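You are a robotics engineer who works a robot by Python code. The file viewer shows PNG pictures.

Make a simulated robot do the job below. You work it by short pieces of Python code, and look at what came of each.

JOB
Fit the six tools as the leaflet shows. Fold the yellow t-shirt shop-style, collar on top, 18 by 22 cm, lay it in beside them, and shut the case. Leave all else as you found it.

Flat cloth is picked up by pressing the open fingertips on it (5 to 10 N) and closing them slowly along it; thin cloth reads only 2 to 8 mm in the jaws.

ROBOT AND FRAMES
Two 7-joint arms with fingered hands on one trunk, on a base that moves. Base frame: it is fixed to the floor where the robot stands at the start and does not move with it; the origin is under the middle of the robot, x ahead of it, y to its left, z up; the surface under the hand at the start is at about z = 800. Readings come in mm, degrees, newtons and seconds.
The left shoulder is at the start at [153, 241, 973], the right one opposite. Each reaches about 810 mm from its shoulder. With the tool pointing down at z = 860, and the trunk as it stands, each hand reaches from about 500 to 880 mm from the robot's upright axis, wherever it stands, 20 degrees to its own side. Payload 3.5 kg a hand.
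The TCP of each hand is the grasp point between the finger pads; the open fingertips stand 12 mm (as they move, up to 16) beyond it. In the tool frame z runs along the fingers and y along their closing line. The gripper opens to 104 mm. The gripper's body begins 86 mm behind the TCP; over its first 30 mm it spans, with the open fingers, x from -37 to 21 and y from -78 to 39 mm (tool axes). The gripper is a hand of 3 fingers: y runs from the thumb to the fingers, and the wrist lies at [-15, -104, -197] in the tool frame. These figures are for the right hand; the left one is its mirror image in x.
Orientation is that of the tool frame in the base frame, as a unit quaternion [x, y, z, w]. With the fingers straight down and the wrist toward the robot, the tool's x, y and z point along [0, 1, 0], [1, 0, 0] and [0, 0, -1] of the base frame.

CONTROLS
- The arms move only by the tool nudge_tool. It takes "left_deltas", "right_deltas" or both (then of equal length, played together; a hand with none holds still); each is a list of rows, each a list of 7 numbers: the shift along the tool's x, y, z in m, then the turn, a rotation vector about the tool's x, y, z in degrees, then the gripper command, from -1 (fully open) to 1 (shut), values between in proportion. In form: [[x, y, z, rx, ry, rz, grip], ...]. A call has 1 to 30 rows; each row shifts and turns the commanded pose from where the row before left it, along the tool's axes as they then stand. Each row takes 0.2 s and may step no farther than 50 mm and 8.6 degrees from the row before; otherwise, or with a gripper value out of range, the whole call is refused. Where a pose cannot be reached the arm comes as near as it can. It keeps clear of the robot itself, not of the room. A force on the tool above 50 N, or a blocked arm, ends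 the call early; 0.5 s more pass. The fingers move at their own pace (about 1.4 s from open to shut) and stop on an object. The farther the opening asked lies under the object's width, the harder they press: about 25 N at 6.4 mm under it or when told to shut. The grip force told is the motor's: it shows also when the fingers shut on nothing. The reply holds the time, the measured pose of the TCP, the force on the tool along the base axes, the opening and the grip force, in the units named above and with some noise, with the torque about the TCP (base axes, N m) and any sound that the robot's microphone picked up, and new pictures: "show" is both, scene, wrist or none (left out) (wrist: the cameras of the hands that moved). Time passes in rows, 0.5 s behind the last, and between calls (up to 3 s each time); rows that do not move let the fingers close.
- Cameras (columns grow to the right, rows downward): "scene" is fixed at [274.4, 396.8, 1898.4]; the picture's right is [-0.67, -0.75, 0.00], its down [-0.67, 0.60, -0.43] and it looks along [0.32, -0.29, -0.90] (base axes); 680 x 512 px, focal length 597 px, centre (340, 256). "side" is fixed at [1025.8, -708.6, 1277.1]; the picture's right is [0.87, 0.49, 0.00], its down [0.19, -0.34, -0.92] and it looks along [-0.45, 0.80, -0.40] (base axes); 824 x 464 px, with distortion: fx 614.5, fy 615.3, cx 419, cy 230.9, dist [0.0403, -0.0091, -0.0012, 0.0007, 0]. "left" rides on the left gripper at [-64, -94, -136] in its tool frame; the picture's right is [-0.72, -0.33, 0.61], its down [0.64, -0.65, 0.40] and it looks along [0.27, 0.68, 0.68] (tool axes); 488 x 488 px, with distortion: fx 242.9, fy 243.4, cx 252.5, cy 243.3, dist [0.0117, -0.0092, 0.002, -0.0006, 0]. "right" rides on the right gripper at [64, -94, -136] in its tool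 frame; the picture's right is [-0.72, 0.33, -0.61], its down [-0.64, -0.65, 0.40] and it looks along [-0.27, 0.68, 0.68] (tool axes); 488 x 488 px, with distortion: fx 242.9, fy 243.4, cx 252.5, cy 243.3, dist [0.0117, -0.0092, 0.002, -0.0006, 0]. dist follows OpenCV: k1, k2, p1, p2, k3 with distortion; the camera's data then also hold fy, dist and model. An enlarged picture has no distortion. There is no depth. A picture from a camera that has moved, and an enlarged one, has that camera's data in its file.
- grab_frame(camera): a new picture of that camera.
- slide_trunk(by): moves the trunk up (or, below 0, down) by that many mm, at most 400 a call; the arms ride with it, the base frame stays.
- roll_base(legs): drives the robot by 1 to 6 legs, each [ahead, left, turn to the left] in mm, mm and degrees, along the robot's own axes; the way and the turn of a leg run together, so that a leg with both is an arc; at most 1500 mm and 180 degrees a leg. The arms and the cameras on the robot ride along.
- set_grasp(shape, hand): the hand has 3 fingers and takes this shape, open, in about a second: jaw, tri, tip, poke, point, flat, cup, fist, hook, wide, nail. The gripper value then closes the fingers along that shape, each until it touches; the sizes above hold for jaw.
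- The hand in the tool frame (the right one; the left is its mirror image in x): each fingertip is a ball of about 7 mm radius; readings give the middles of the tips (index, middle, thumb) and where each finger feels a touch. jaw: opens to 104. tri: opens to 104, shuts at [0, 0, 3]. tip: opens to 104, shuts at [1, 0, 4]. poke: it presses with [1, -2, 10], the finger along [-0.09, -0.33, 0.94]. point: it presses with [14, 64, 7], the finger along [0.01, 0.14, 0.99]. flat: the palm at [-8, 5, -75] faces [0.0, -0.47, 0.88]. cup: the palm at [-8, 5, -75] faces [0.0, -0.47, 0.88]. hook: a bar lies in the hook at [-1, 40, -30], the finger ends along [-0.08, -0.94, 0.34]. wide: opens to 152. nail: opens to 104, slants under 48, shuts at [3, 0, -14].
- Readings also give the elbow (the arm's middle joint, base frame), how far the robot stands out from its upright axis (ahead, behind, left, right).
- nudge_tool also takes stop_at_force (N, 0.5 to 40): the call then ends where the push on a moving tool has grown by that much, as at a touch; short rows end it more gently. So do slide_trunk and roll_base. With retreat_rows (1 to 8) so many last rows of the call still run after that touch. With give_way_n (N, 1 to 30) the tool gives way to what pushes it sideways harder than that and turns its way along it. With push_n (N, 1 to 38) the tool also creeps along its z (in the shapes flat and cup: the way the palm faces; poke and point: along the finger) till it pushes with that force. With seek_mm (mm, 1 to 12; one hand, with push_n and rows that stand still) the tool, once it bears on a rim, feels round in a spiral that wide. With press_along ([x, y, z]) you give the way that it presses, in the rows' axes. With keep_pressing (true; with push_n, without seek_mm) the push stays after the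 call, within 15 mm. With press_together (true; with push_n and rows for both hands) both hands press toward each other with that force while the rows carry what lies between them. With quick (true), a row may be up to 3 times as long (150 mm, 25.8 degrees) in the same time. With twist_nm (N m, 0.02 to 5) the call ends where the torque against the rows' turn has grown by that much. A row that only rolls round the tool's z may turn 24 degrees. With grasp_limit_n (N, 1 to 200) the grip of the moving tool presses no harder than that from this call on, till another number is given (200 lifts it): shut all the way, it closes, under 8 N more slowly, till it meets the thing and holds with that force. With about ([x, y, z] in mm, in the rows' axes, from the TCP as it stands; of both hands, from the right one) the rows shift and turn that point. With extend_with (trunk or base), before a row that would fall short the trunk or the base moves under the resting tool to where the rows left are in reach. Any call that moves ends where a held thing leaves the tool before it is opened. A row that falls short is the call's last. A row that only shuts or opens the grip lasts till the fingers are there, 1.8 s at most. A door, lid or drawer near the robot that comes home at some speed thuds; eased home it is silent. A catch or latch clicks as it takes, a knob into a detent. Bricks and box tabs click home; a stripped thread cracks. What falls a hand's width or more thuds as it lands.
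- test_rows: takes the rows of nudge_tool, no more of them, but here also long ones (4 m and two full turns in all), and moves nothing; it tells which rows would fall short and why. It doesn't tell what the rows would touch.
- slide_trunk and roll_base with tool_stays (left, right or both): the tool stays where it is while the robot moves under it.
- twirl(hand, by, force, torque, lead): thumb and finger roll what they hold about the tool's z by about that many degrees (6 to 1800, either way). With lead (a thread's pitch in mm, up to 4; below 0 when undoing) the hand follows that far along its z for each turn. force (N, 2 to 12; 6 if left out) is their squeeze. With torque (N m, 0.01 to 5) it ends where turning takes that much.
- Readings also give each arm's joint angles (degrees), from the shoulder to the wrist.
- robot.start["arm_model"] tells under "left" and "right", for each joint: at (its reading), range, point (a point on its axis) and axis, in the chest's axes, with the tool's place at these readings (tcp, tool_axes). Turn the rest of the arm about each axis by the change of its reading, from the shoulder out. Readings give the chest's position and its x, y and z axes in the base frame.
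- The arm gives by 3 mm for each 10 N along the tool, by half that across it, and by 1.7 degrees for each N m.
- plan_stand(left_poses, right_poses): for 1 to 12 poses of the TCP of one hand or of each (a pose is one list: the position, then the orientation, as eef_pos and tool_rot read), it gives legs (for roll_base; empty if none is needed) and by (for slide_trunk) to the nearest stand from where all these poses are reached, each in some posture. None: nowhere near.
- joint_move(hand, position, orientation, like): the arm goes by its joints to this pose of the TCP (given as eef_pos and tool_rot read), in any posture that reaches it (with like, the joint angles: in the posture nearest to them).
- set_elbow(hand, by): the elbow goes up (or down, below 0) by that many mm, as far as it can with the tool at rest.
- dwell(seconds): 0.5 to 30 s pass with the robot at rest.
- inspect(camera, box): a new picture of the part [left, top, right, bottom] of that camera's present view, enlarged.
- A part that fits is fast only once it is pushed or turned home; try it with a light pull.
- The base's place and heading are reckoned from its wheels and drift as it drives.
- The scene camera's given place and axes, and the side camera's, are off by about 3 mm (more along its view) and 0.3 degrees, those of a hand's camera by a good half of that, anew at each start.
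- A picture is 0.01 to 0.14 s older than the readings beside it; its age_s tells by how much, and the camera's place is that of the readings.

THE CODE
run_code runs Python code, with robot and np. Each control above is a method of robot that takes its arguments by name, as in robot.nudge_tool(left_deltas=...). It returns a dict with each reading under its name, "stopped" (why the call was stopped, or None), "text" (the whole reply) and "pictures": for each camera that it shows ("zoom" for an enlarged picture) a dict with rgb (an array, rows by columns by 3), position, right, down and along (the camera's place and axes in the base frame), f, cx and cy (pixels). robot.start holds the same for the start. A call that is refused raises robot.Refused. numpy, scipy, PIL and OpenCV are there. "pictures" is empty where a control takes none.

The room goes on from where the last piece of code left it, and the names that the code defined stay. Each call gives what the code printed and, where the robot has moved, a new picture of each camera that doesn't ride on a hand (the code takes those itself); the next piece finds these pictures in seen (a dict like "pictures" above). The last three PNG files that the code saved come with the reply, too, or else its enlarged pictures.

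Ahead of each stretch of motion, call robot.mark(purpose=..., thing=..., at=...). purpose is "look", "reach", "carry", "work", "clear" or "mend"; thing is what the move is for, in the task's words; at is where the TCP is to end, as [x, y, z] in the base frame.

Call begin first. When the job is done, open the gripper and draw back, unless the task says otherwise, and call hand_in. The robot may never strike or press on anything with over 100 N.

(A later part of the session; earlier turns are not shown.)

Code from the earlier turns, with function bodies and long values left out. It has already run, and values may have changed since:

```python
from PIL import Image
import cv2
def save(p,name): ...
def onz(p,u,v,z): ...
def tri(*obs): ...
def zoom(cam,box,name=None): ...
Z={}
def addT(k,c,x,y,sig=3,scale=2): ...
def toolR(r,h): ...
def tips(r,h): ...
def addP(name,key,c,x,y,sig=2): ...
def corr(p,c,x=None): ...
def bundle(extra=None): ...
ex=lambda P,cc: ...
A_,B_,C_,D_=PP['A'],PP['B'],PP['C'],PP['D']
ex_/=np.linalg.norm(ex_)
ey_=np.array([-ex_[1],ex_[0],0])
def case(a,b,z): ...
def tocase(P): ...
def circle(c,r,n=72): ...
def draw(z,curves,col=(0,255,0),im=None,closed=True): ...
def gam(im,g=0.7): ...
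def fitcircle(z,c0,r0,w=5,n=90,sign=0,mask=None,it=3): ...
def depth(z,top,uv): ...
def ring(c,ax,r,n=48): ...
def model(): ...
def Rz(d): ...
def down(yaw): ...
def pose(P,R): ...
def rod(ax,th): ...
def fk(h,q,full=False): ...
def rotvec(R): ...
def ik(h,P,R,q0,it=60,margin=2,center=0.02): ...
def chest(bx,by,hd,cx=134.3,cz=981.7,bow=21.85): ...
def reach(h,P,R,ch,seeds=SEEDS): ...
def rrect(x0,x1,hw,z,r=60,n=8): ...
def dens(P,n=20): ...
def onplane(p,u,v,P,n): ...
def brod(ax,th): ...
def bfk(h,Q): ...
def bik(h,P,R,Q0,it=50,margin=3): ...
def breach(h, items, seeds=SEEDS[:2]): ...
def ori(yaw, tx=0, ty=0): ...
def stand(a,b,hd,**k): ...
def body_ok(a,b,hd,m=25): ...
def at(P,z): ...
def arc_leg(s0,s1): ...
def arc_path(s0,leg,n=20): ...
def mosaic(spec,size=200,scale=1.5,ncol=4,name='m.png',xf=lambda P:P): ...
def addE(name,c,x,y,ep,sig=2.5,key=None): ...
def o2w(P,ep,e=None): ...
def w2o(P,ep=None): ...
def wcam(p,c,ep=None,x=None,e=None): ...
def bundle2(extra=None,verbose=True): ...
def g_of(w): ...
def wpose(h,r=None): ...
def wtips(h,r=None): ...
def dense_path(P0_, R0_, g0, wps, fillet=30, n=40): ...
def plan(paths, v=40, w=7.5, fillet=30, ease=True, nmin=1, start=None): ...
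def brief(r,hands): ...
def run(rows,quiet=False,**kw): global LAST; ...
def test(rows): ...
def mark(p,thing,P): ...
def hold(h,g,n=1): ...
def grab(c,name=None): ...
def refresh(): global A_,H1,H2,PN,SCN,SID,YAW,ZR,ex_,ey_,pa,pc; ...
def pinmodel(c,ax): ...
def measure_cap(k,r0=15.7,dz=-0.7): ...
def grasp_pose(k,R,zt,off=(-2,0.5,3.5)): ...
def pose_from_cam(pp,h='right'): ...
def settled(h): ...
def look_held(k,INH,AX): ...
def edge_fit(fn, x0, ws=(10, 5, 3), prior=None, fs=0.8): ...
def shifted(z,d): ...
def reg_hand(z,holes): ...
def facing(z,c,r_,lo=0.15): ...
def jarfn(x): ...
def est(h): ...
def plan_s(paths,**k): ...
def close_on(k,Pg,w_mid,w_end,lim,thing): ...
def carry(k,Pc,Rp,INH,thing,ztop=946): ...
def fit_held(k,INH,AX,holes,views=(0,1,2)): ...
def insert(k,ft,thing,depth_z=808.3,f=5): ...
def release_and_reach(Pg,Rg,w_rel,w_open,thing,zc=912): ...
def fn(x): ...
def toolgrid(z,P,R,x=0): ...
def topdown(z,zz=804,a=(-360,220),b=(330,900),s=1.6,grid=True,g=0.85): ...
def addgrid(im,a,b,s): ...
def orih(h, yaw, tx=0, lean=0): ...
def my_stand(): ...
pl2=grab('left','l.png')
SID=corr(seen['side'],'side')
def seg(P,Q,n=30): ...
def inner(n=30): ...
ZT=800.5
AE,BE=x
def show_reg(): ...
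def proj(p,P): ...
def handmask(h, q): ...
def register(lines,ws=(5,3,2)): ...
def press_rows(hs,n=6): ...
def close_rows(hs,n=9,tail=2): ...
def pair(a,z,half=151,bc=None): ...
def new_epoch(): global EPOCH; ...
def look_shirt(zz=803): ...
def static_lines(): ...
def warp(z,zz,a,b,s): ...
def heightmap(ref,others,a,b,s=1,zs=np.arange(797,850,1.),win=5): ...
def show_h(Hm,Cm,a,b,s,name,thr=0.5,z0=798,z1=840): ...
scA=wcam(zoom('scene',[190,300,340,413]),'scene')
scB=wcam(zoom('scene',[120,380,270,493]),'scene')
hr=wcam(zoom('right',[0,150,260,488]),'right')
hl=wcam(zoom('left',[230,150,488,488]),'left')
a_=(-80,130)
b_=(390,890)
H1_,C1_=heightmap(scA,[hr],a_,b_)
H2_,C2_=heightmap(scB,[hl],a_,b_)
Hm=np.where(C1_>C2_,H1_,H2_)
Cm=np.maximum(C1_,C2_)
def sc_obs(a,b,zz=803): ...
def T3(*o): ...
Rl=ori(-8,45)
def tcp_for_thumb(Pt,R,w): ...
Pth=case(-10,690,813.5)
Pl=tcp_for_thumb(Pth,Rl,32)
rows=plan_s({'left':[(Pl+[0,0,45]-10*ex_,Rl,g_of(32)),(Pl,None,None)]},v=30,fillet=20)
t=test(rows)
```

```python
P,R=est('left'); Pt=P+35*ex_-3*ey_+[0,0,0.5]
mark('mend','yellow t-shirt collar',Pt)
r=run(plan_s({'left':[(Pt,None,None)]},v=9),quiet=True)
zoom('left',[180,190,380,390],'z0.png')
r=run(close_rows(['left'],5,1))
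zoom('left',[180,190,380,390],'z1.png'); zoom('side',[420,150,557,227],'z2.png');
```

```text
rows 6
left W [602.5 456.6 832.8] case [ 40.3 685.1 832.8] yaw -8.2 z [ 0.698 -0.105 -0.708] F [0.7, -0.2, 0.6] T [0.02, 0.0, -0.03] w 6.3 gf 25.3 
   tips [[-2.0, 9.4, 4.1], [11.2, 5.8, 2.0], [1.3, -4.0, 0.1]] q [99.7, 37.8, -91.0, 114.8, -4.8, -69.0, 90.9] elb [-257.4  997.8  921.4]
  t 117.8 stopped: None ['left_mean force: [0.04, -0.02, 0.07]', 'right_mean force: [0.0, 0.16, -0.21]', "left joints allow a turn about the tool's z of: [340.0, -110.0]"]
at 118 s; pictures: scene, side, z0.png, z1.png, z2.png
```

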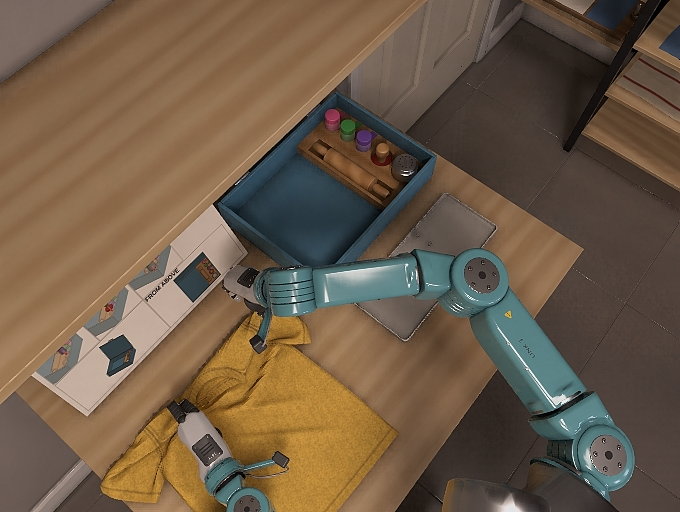

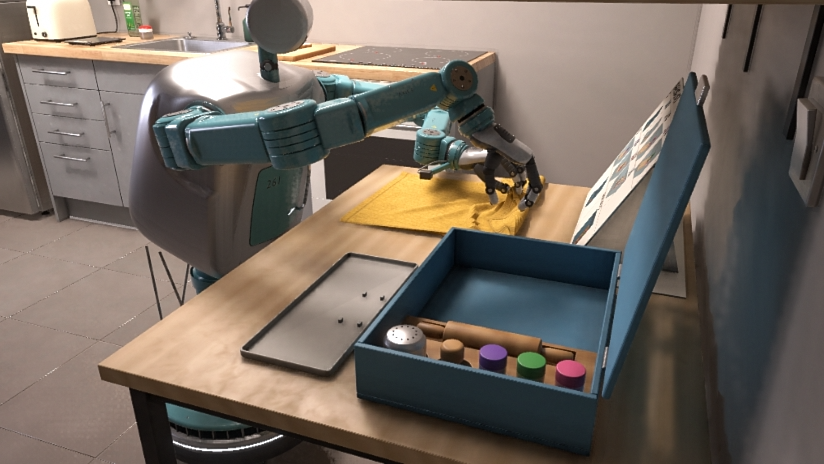

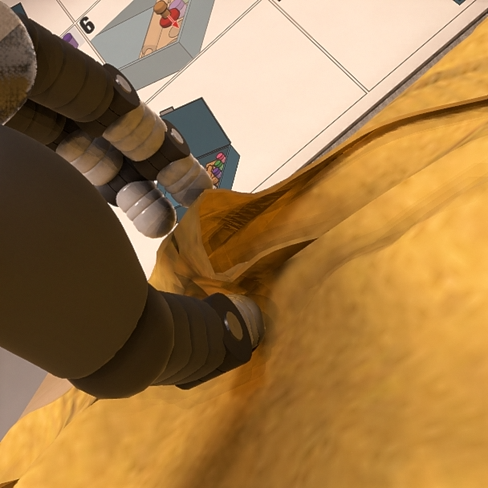

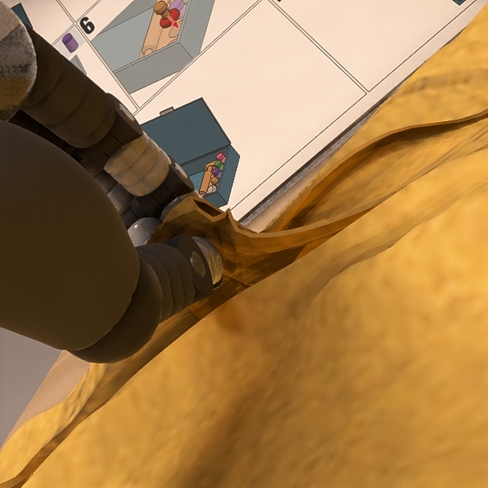

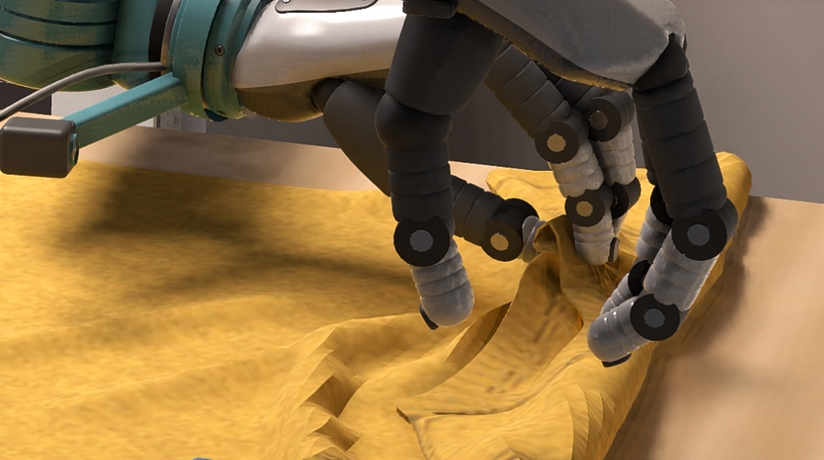

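```python
W1=case(80,686,880); W2=case(140,688,862)
rows=plan_s({'left':[(W1,ori(-6,25),None),(W2,ori(-4,0),None)]},v=16,fillet=30); t=test(rows)
assert 'every row' in t['text']
mark('mend','yellow t-shirt collar',W2)
r=run(rows)
look_shirt(); zoom('side',[320,140,600,270],'z0.png');
```

```text
test 9 rows: every row is in reach
left fingertips at the last pose, as now bent (base frame): [[693.0, 478.0, 857.0], [688.0, 490.0, 859.0], [679.0, 480.0, 861.0]]
rows 9
left W [700.3 474.4 860.3] case [139.6 687.7 860.3] yaw -3.7 z [ 0.  0. -1.] F [0.1, -0.2, -0.1] T [0.02, -0.04, 0.0] w 0.2 gf 25.1 
   tips [[-8.5, 8.3, 4.2], [11.2, 6.0, 2.1], [0.6, -2.0, 1.2]] q [117.2, 7.0, -81.2, 41.6, 67.1, -68.8, 33.0] elb [-206.6  842.  1010. ]
  t 120.1 stopped: None ["left joints allow a turn about the tool's z of: [30.0, -30.0]"]
at 120 s; pictures: scene, side, l.png, z2.png, z0.png
```

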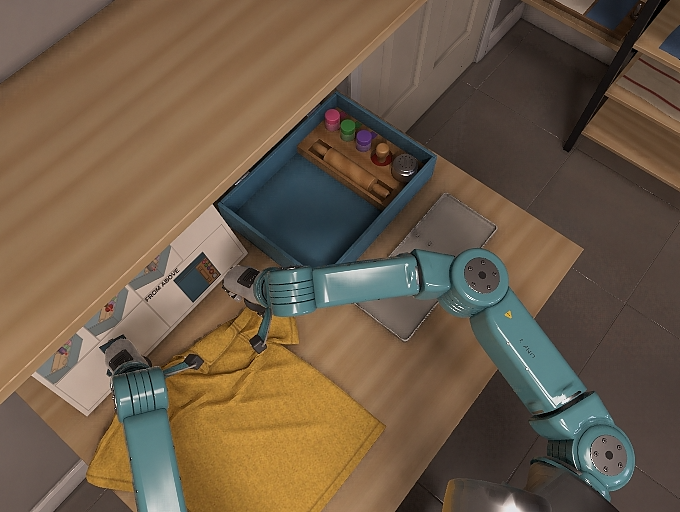

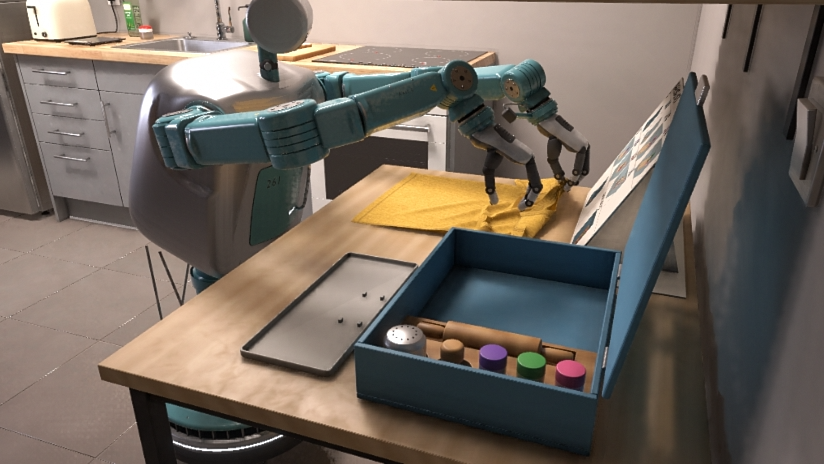

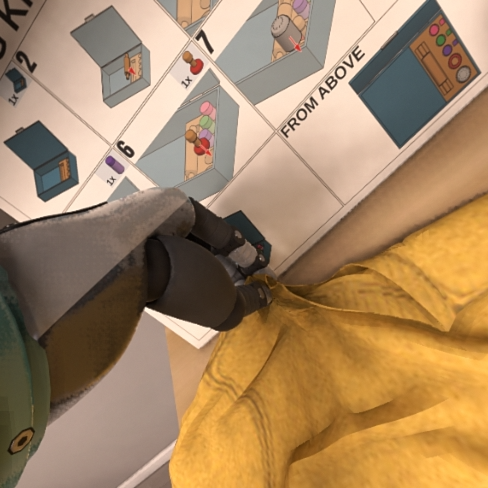

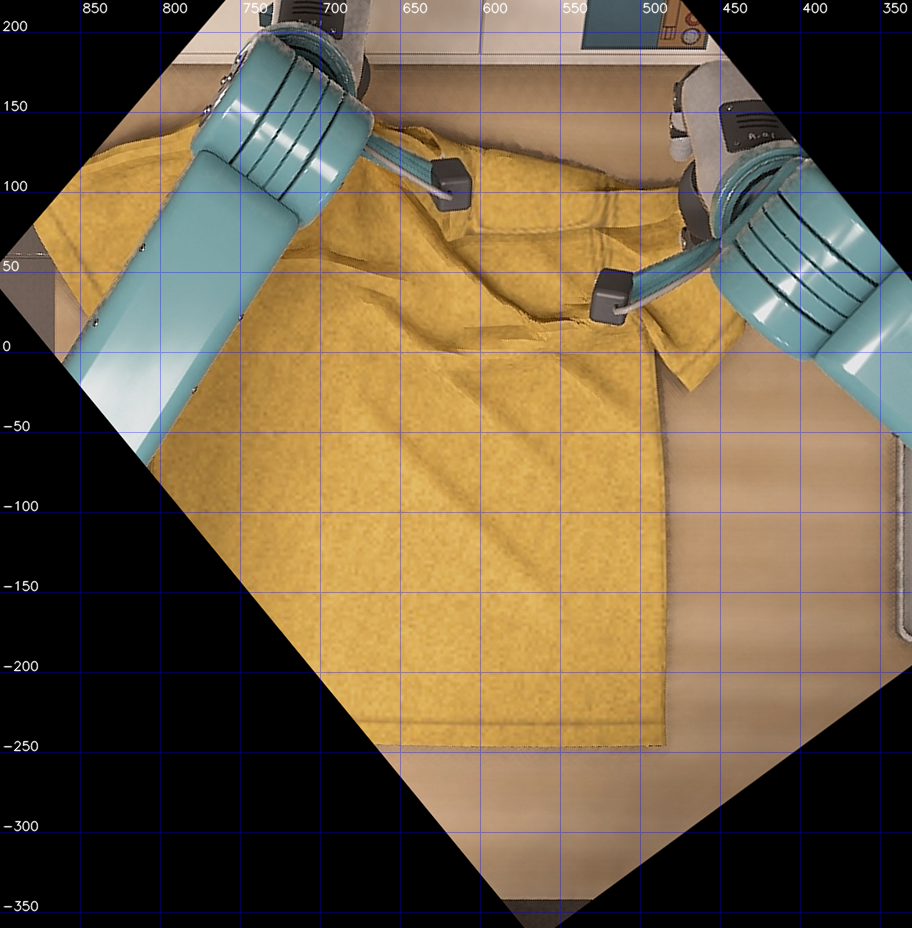

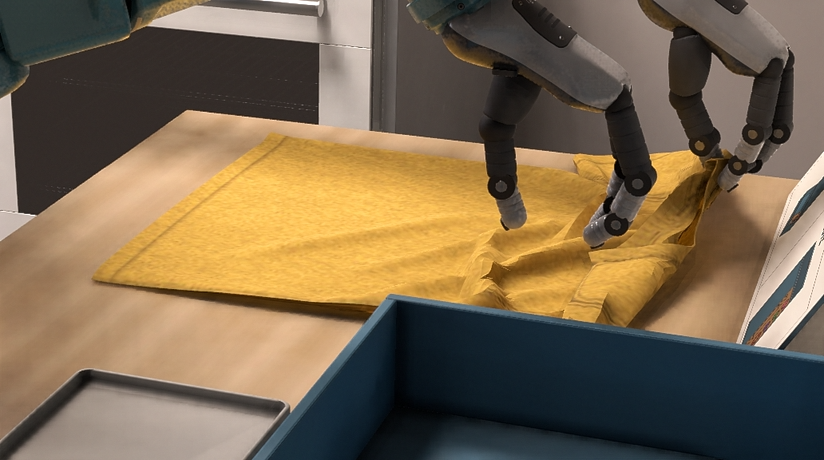

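```python
Ph_=case(-218,640,824)
rows=plan_s({'right':[(at(Ph_,880),ori(90),-1.),(Ph_,None,None)],'left':[(case(140,684,842),ori(-2,-5),None),(case(141,682,832),None,None)]},v=40,fillet=30); t=test(rows)
assert 'every row' in t['text']
mark('mend','yellow t-shirt hem',Ph_)
r=run(rows)
r=run(press_rows(['right'],6),push_n=5)
look_shirt()
```

```text
test 15 rows: every row is in reach
left fingertips at the last pose, as now bent (base frame): [[695.0, 467.0, 827.0], [690.0, 485.0, 829.0], [684.0, 474.0, 831.0]]
right fingertips at the last pose, as now bent (base frame): [[327.0, 399.0, 820.0], [344.0, 401.0, 820.0], [341.0, 349.0, 821.0]]
rows 15
right W [351.6 372.3 825. ] case [-220.6  640.3  825. ] yaw 89.8 z [ 0.     0.002 -1.   ] F [0.3, -0.4, 0.4] T [0.0, 0.0, 0.02] w 98.2 gf 0.2 
   tips [[6.2, 56.9, 4.5], [-10.9, 59.6, 4.2], [-0.4, -60.4, 2.0]] q [109.6, 23.1, -78.7, 116.1, 90.9, -63.1, 3.4] elb [-220.2  260.1  969.2]
left W [702.6 469.9 832.6] case [141.3 682.8 832.6] yaw -1.9 z [-0.079  0.005 -0.997] F [-0.2, 1.1, 0.3] T [-0.01, 0.0, -0.04] w 0.2 gf 24.8 
   tips [[-8.5, 8.3, 4.2], [11.2, 6.0, 2.1], [0.6, -2.0, 1.2]] q [115.9, -2.0, -79.9, 23.9, 68.9, -68.3, 25.6] elb [-211.6  794.9 1004.1]
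  t 123.6 stopped: None ["left joints allow a turn about the tool's z of: [10.0, -10.0]", "right joints allow a turn about the tool's z of: [110.0, -110.0]"]
rows 6
right W [352.6 373.6 813.4] case [-219.4  641.4  813.4] yaw 89.7 z [ 0.     0.004 -1.   ] F [0.3, -0.3, 2.3] T [0.14, 0.0, -0.02] w 98.2 gf 0.0 
   tips [[6.2, 56.9, 4.5], [-10.9, 59.6, 4.2], [-0.4, -60.4, 2.0]] q [108.2, 23.3, -79.6, 116.4, 89.2, -62.2, 3.3] elb [-218.2  259.1  964.3]
  t 125.3 stopped: None ['left_mean force: [-0.11, 0.06, 0.52]', 'right_mean force: [-0.32, 0.4, 0.28]', "right joints allow a turn about the tool's z of: [120.0, -110.0]"]
at 127 s; pictures: scene, side, r.png, l.png, z2.png
```

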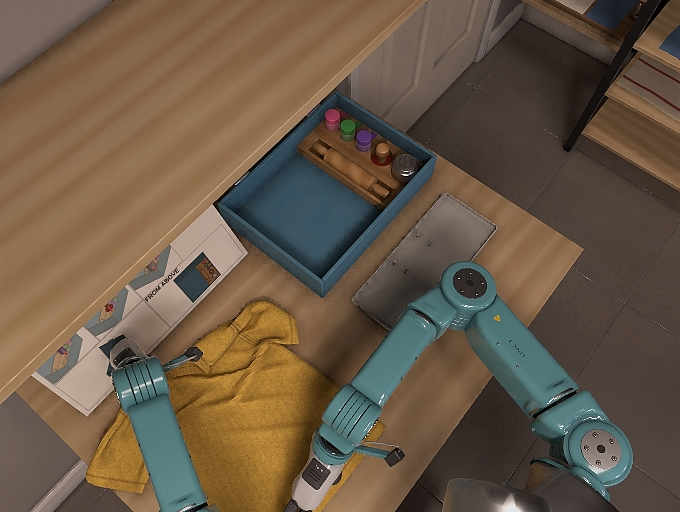

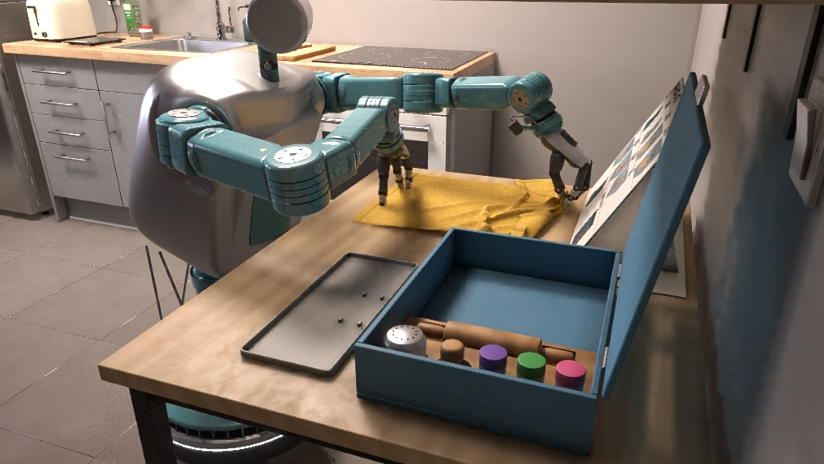

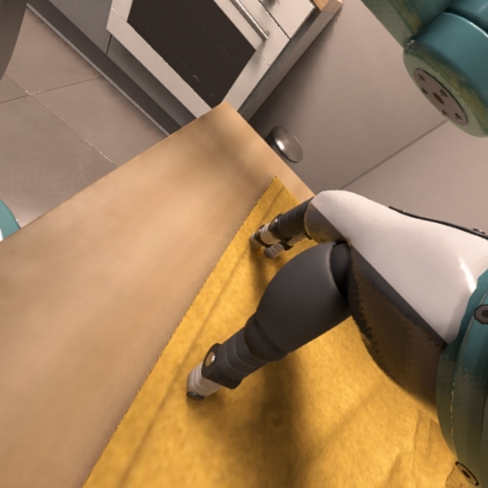

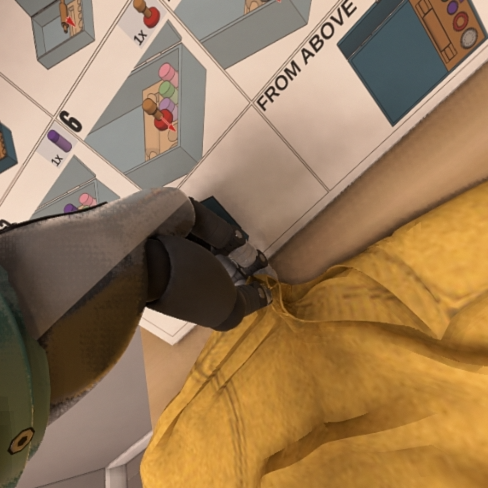

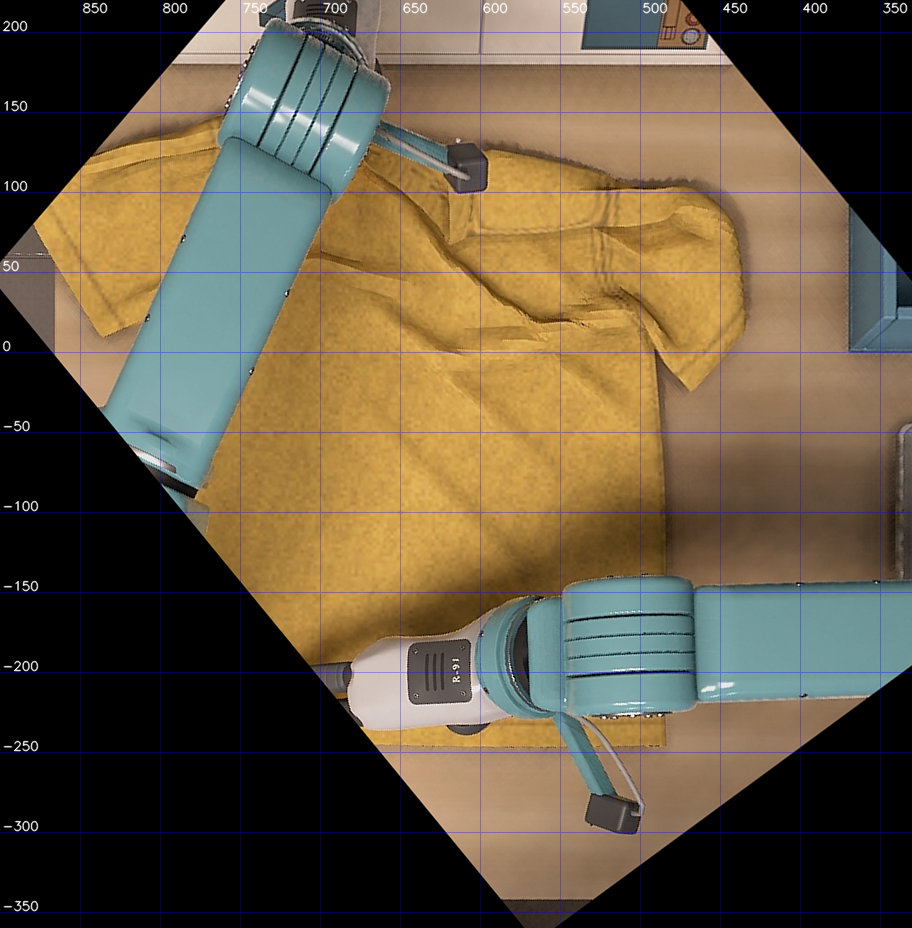

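```python
P,R=est('right'); Pt=P-52*ex_-12*ey_
mark('mend','yellow t-shirt hem',Pt)
r=run(plan_s({'right':[(Pt,None,None)]},v=8),push_n=5)
brief(r,['left'])
look_shirt(); zoom('side',[320,140,600,270],'z0.png');
```

```text
rows 8
right W [304.9 352.7 812.1] case [-269.8  628.2  812.1] yaw 89.5 z [ 0.001  0.012 -1.   ] F [2.5, 0.9, 3.2] T [0.18, -0.03, -0.12] w 92.7 gf 0.0 
   tips [[5.9, 58.6, 3.4], [-10.9, 59.6, 4.2], [1.2, -59.6, 1.2]] q [108.2, 25.6, -79.6, 128.5, 83.8, -62.3, 14.8] elb [-225.   246.6  965.7]
  t 131.2 stopped: None ["right joints allow a turn about the tool's z of: [40.0, -120.0]"]
left W [702.4 470.2 832.3] case [141.1 683.2 832.3] yaw -2.1 z [-0.082  0.005 -0.997] F [-1.9, -0.1, 0.7] T [0.0, 0.03, 0.04] w 0.1 gf 24.7 
   tips [[-8.5, 8.3, 4.2], [11.2, 6.0, 2.1], [0.6, -2.0, 1.2]] q [115.9, -2.1, -79.8, 23.4, 69.0, -68.3, 25.3] elb [-211.7  793.7 1002.6]
  t 131.2 stopped: None ["right joints allow a turn about the tool's z of: [40.0, -120.0]"]
at 132 s; pictures: scene, side, l.png, z2.png, z0.png
```

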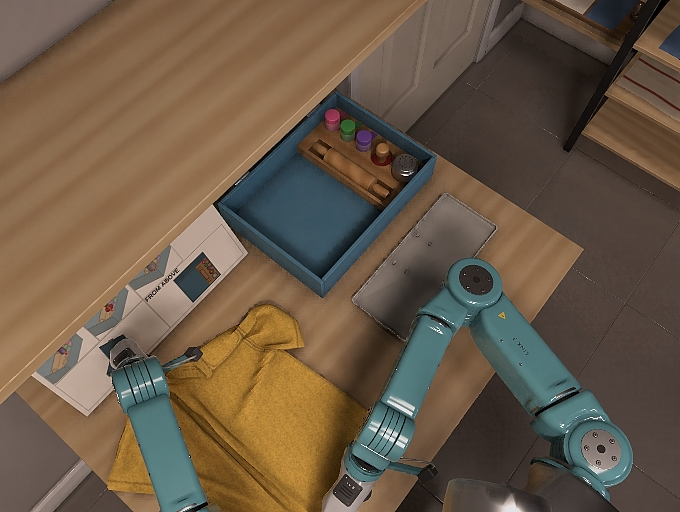

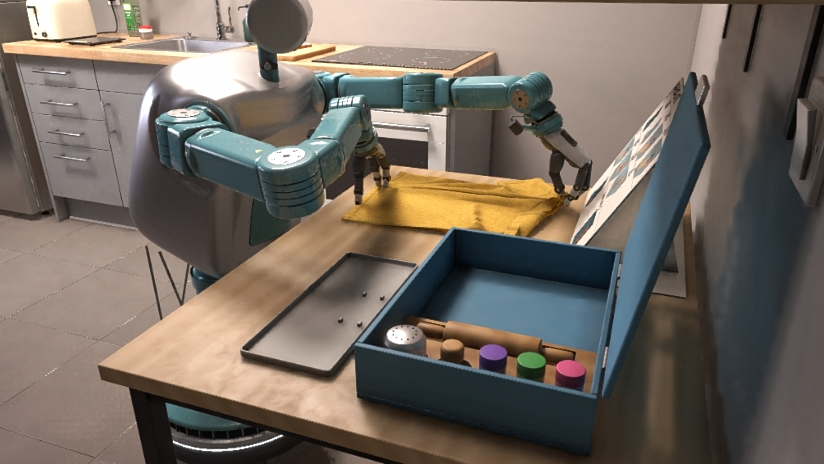

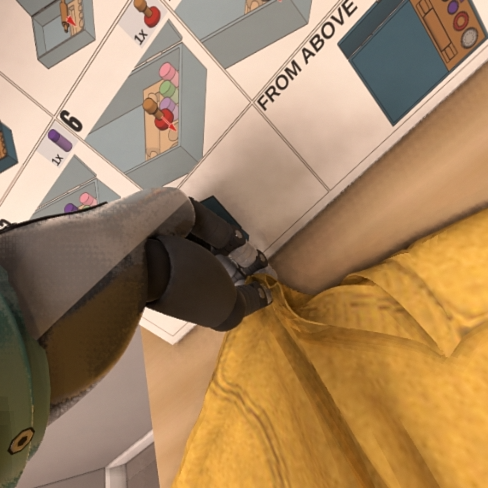

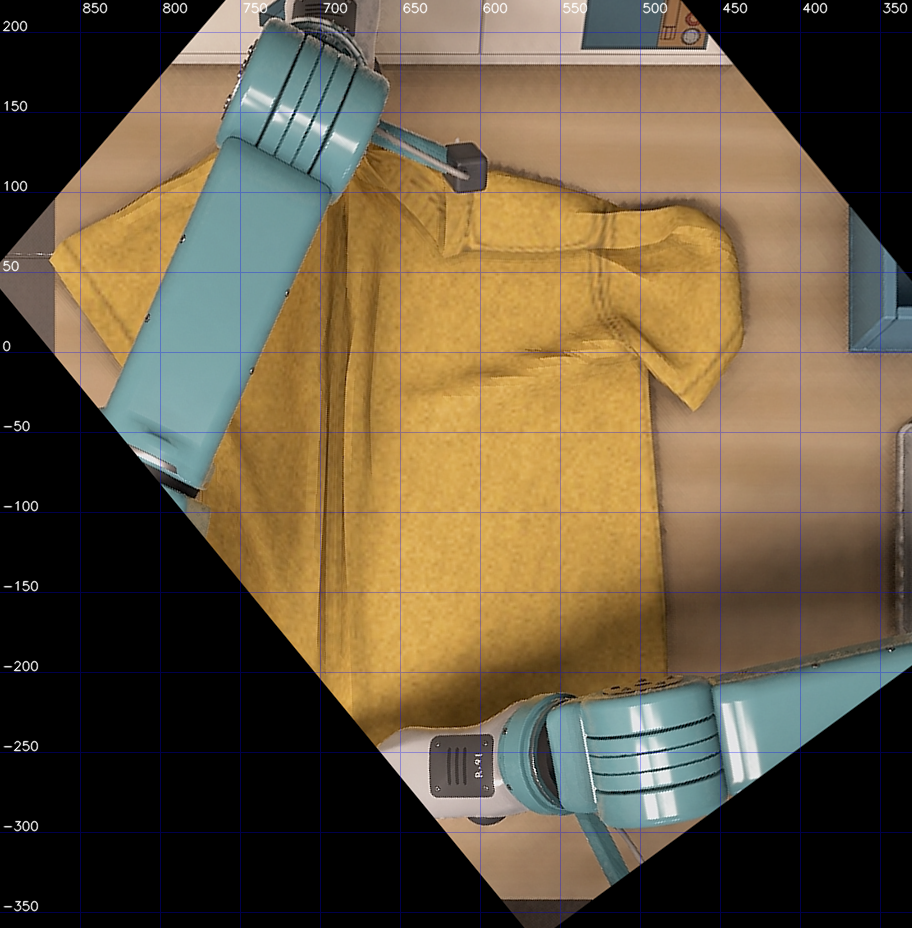

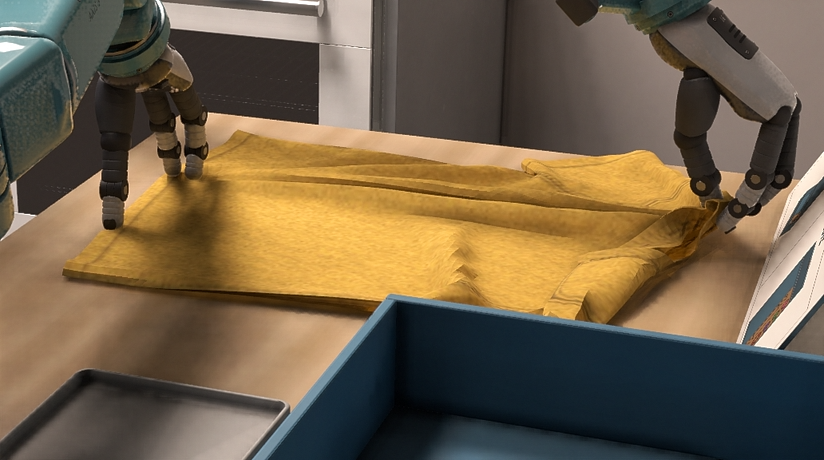

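```python
Z['d']=wcam(zoom('side',[470,170,607,247],'z0.png'),'side'); scA=wcam(zoom('scene',[180,290,320,395],'z1.png'),'scene'); Z['l']=wcam(zoom('left',[300,200,488,388],'z2.png'),'left')
Rl=ori(-12,45)
for b in [600,570]:
    Pl=tcp_for_thumb(case(35,b,812.5),Rl,34)
    rows=plan_s({'left':[(case(120,670,885),ori(-5,10),g_of(34)),(Pl+[0,0,40]-8*ex_,Rl,None),(Pl,None,None),(Pl+45*ex_,None,None),(case(115,b-25,862),ori(-12,35),None),(case(145,b-42,832),ori(-12,20),None)]},v=45,fillet=20); t=test(rows)
```

```text
test 14 rows: every row is in reach
left fingertips at the last pose, as now bent (base frame): [[719.0, 343.0, 830.0], [717.0, 362.0, 830.0], [709.0, 353.0, 829.0]]
test 14 rows: every row is in reach
left fingertips at the last pose, as now bent (base frame): [[724.0, 314.0, 830.0], [722.0, 333.0, 830.0], [714.0, 323.0, 829.0]]
at 132 s; pictures: scene, side, z0.png, z1.png, z2.png
```

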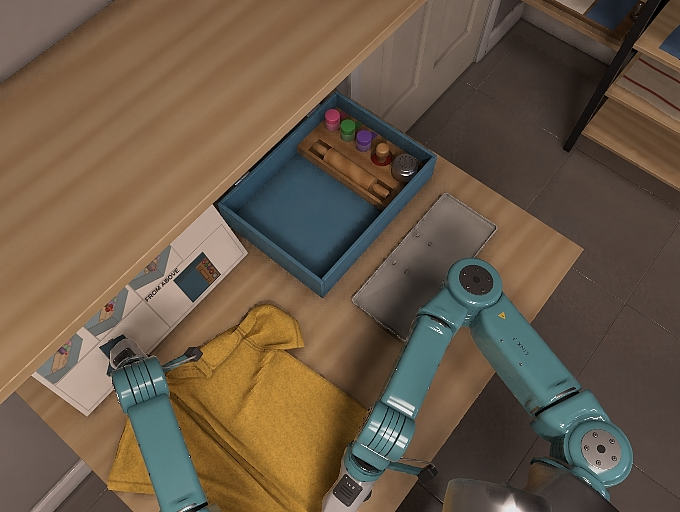

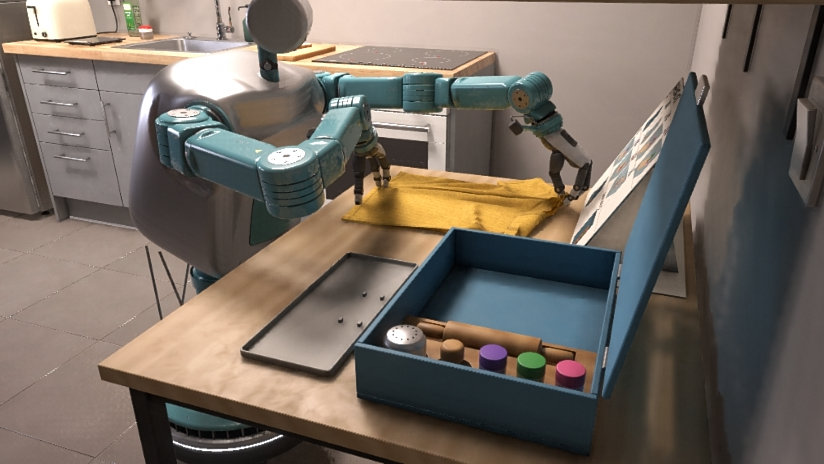

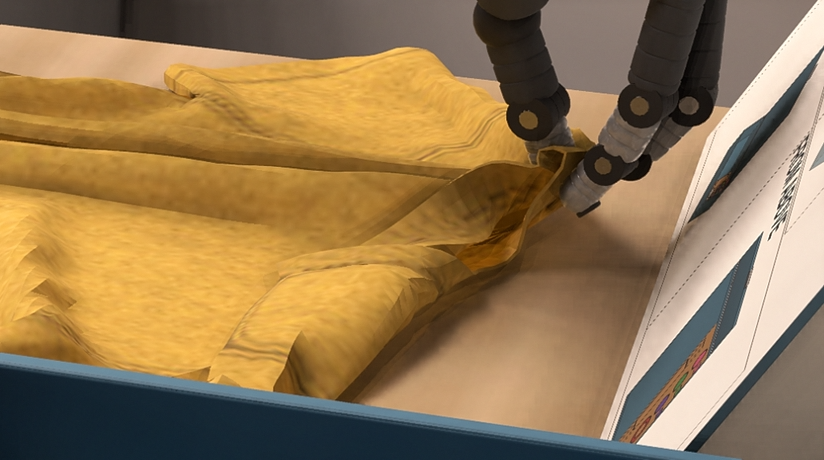

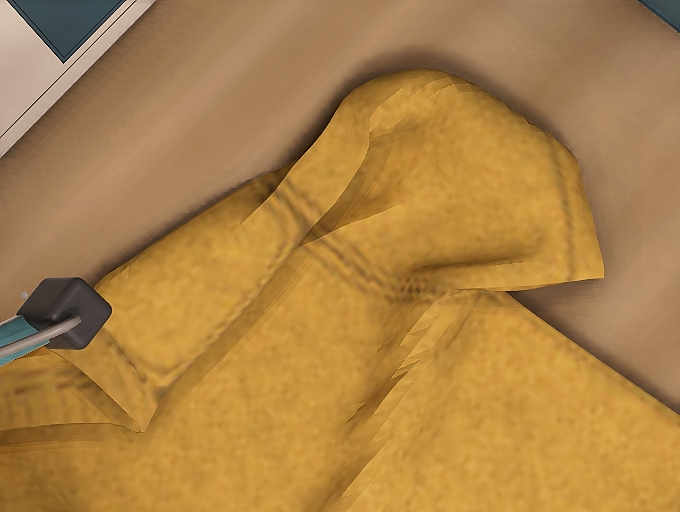

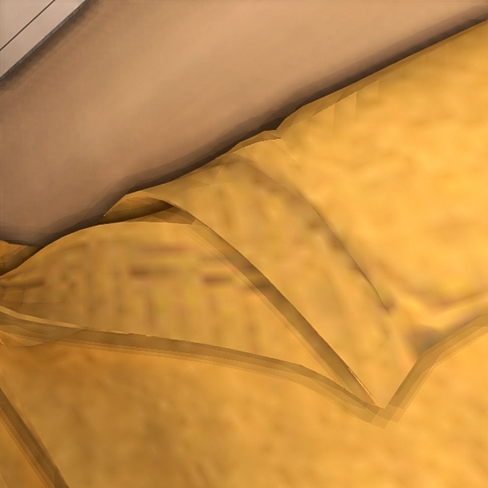

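```python
print('tip',T3((scA,143,431),(Z['d'],280,262),(Z['l'],380,407)),'seam end',T3((scA,299,243),(Z['d'],215,358)),'corner',T3((scA,158,394),(Z['d'],285,272)))
mark('mend','yellow t-shirt shoulder',Pl)
run(hold('left',g_of(30)),quiet=True)
Pl=tcp_for_thumb(case(30,583,812),Rl,34)
P,R=est('left')
rows=plan_s({'left':[(P+[0,0,45]-8*ex_,ori(-5,8),g_of(34)),(Pl+[0,0,45]-5*ex_,Rl,None),(Pl,None,None)]},v=30,fillet=20); t=test(rows)
assert 'every row' in t['text']
r=run(rows); print([tocase(x) for x in wtips('left')]); brief(r,['right'])
zoom('left',[180,190,380,390],'z1.png'); zoom('side',[440,160,577,237],'z0.png')
Z['sc']=wcam(zoom('scene',[95,272,415,512]),'scene'); Image.fromarray(topdown(Z['sc'],803)).save('z2.png')
```

```text
tip (array([ 56.8, 621.4, 808.8]), [2.1, 0.5, 2.3]) seam end (array([ 58.6, 532. , 810.7]), [2.9, 2.9]) corner (array([ 61.7, 609.8, 810.4]), [0.3, 0.3])
test 10 rows: every row is in reach
left fingertips at the last pose, as now bent (base frame): [[625.0, 349.0, 844.0], [626.0, 366.0, 844.0], [593.0, 357.0, 813.0]]
rows 10
left W [620.9 352.6 831.5] case [ 42.5 579.5 831.5] yaw -12.2 z [ 0.692 -0.145 -0.707] F [-0.2, 0.3, -0.3] T [0.0, 0.04, 0.0] w 33.9 gf 0.1 
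   tips [[-6.0, 24.4, 4.0], [10.9, 24.1, 4.4], [0.4, -25.6, 2.6]] q [104.5, 20.1, -96.2, 103.6, -2.5, -71.9, 94.5] elb [-214.4  912.5  933.9]
  t 137.1 stopped: None ["left joints allow a turn about the tool's z of: [220.0, -90.0]"]
[array([ 60.9, 569.4, 845.9]), array([ 64.4, 585.9, 845.4]), array([ 26.7, 583.3, 811.5])]
right W [303.9 352.5 812.8] case [-270.8  628.1  812.8] yaw 89.7 z [ 0.001  0.014 -1.   ] F [0.9, 0.7, 4.2] T [0.25, 0.0, -0.03] w 95.0 gf 0.1 
   tips [[5.5, 57.9, 3.0], [-10.9, 59.6, 4.2], [-0.4, -58.2, 1.3]] q [108.3, 25.6, -79.4, 128.7, 84.1, -62.4, 14.8] elb [-225.2  248.4  963.1]
  t 137.1 stopped: None ["left joints allow a turn about the tool's z of: [220.0, -90.0]"]
at 139 s; pictures: scene, side, z1.png, z0.png, z2.png
```

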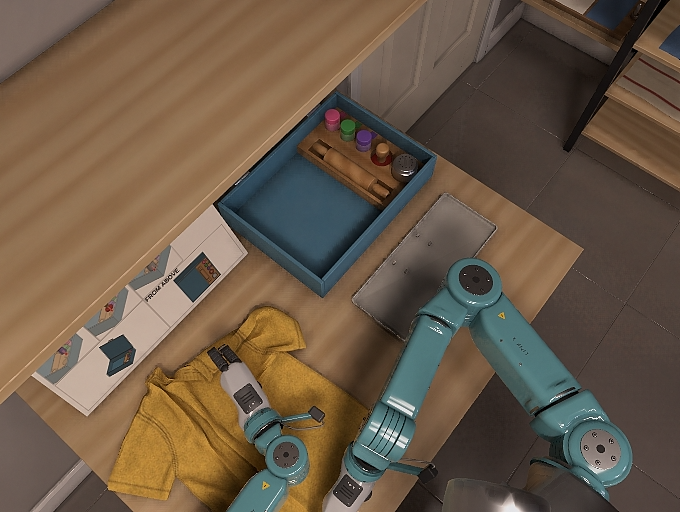

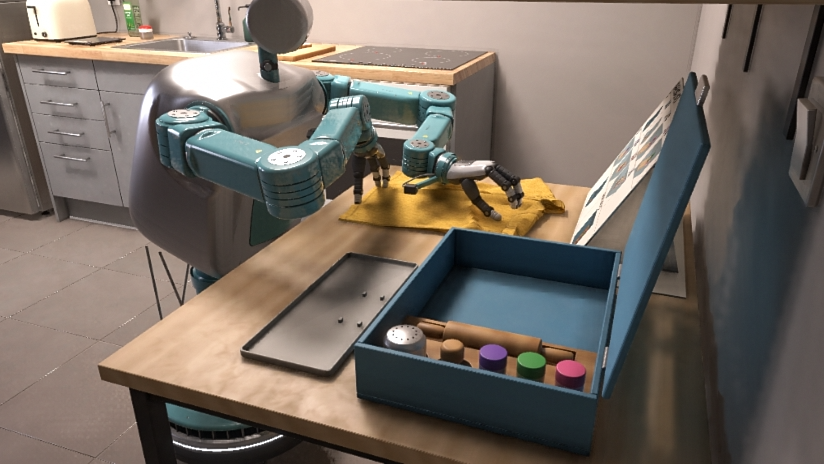

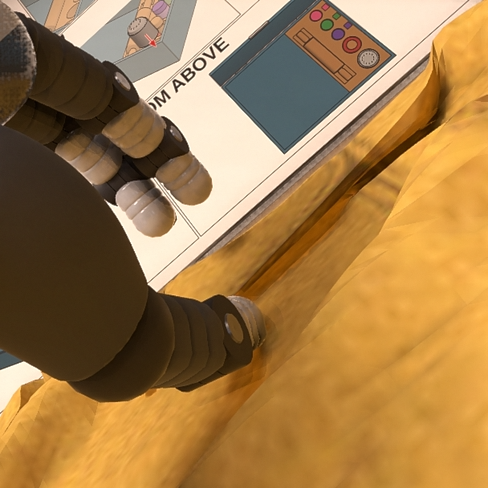

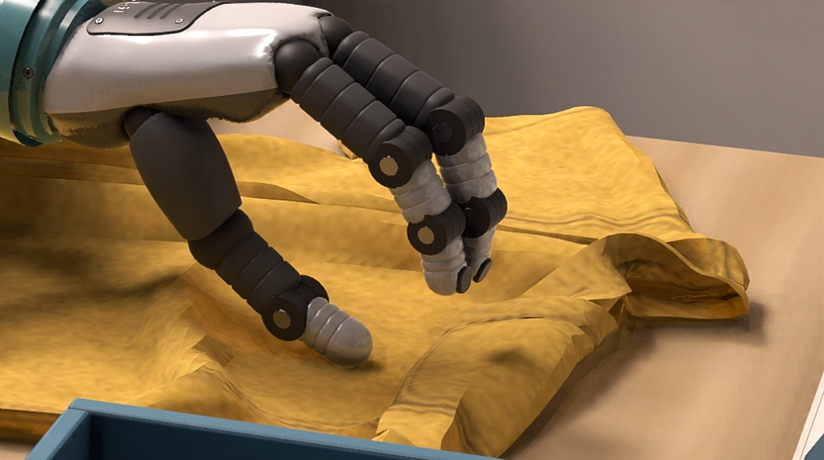

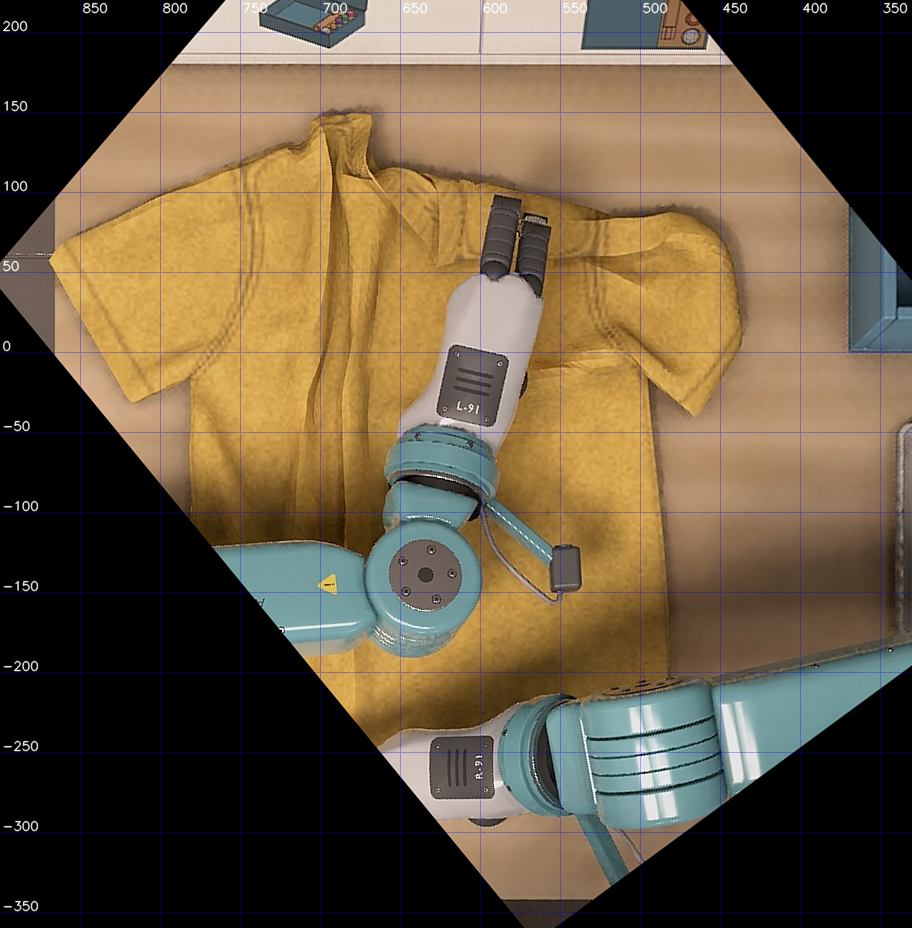

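```python
P,R=est('left'); Pt=P+46*ex_-4*ey_+[0,0,-1.5]
r=run(plan_s({'left':[(P+[0,0,-1.5]+5*ex_,None,None),(Pt,None,None)]},v=9,fillet=2),quiet=True)
zoom('side',[470,160,607,237],'z0.png'); zoom('left',[180,190,380,390],'z1.png'); brief(r,['left'])
Z['sc']=wcam(zoom('scene',[95,272,415,512]),'scene'); Image.fromarray(topdown(Z['sc'],803)).save('z2.png')
```

```text
left W [667.7 355.9 831.6] case [ 89.3 575.6 831.6] yaw -12.2 z [ 0.69  -0.146 -0.708] F [-0.2, -0.2, 1.1] T [0.01, 0.03, -0.02] w 34.0 gf 0.1 
   tips [[-6.0, 24.4, 4.0], [10.9, 24.1, 4.4], [0.4, -25.6, 2.6]] q [104.9, 16.8, -95.8, 91.4, -1.5, -62.9, 94.2] elb [-211.7  894.1  934.8]
  t 140.6 stopped: None ["left joints allow a turn about the tool's z of: [150.0, -120.0]"]
at 142 s; pictures: scene, side, z0.png, z1.png, z2.png
```

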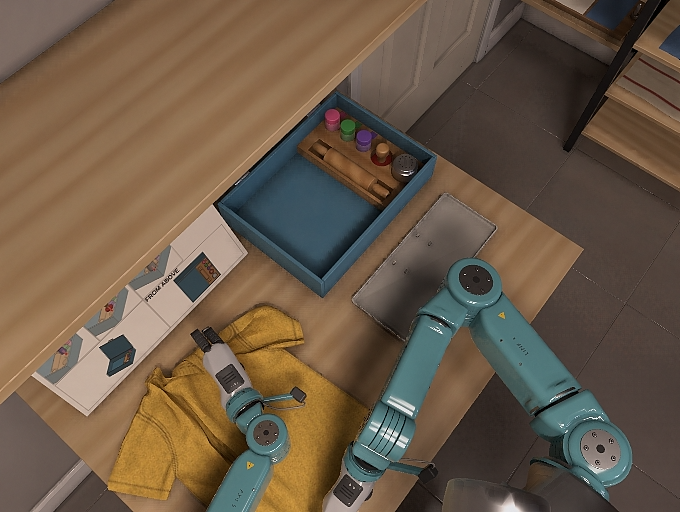

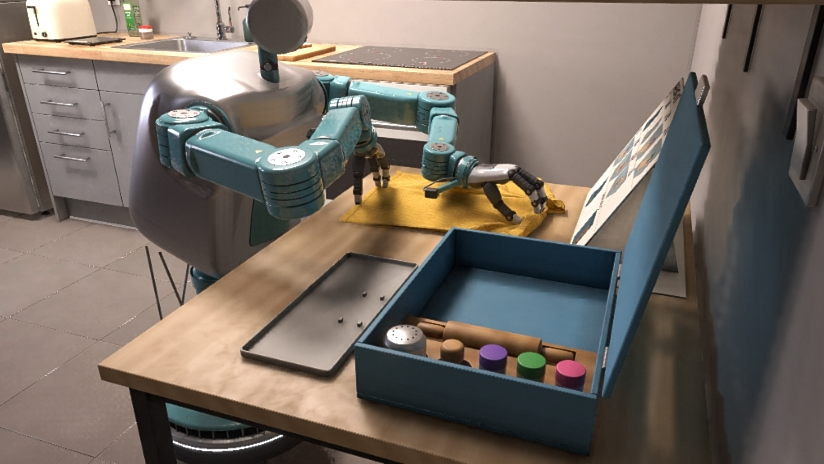

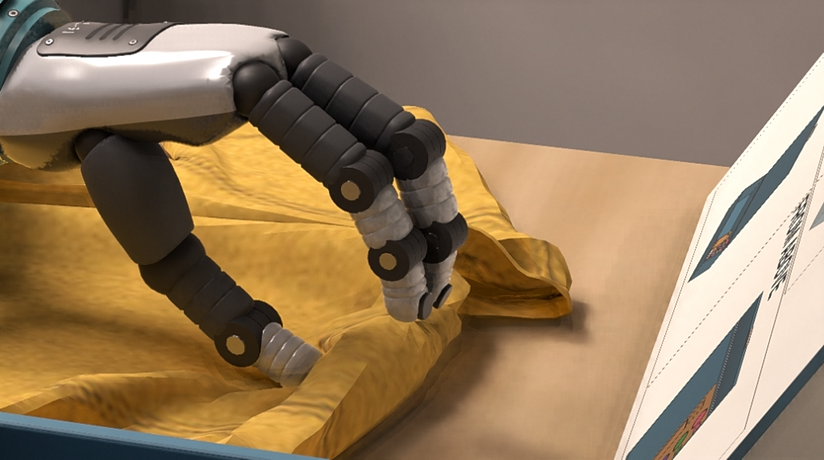

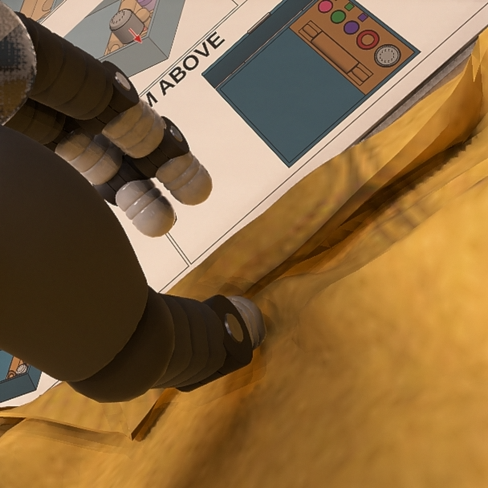

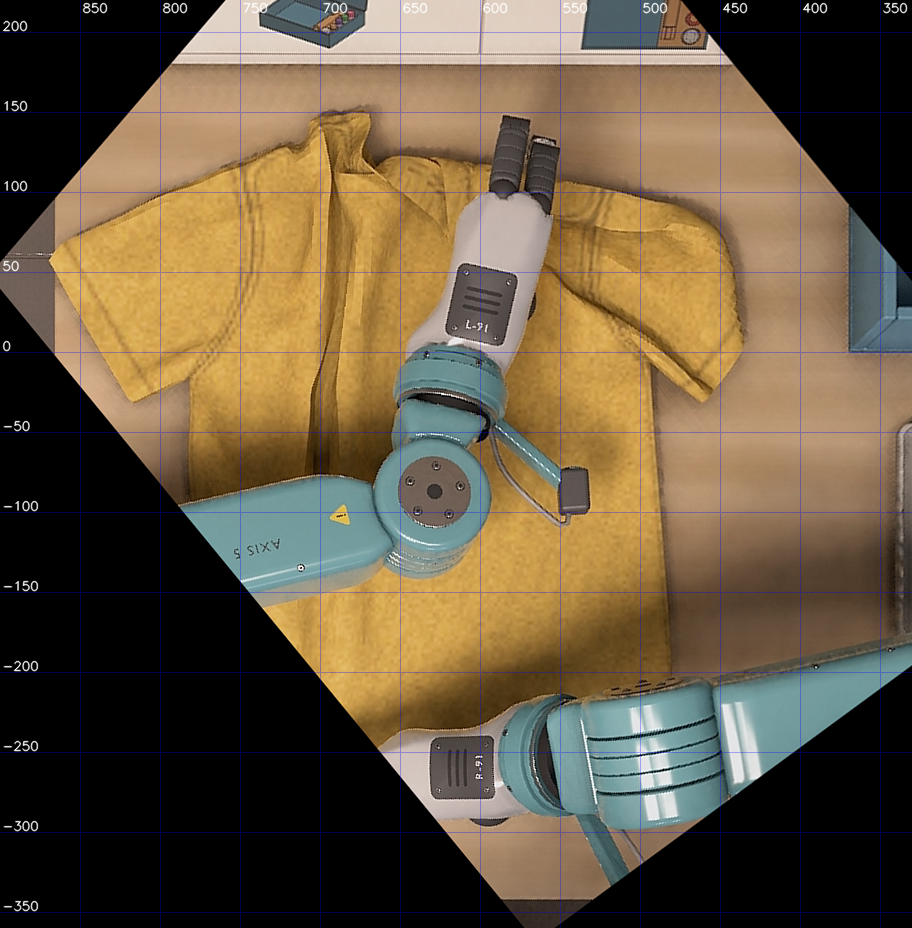

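```python
P,R=est('left'); P1=P+10*ex_; P2=P1-R[:,1]*14+4*ex_+[0,0,3]
r=run(plan_s({'left':[(P1,None,None),(P2,None,1.0)]},v=5,fillet=1,ease=False),quiet=True)
r=run(hold('left',1.0,2))
zoom('side',[470,160,607,237],'z0.png'); zoom('left',[180,190,380,390],'z1.png');
```

```text
rows 2
left W [672.8 358.7 822.8] case [ 94.7 577.5 822.8] yaw -12.2 z [ 0.69  -0.146 -0.708] F [0.1, -0.6, 0.6] T [-0.01, -0.03, -0.02] w 0.0 gf 25.0 
   tips [[-6.6, 2.8, 4.4], [10.2, 0.8, 3.8], [-0.3, -8.4, 3.9]] q [103.8, 16.8, -95.6, 90.1, -2.7, -61.7, 94.5] elb [-209.1  891.9  934.6]
  t 147.6 stopped: None ['left_mean force: [0.09, -0.1, 0.5]', 'right_mean force: [0.88, 0.28, 4.33]', "left joints allow a turn about the tool's z of: [150.0, -120.0]"]
at 149 s; pictures: scene, side, z0.png, z1.png
```

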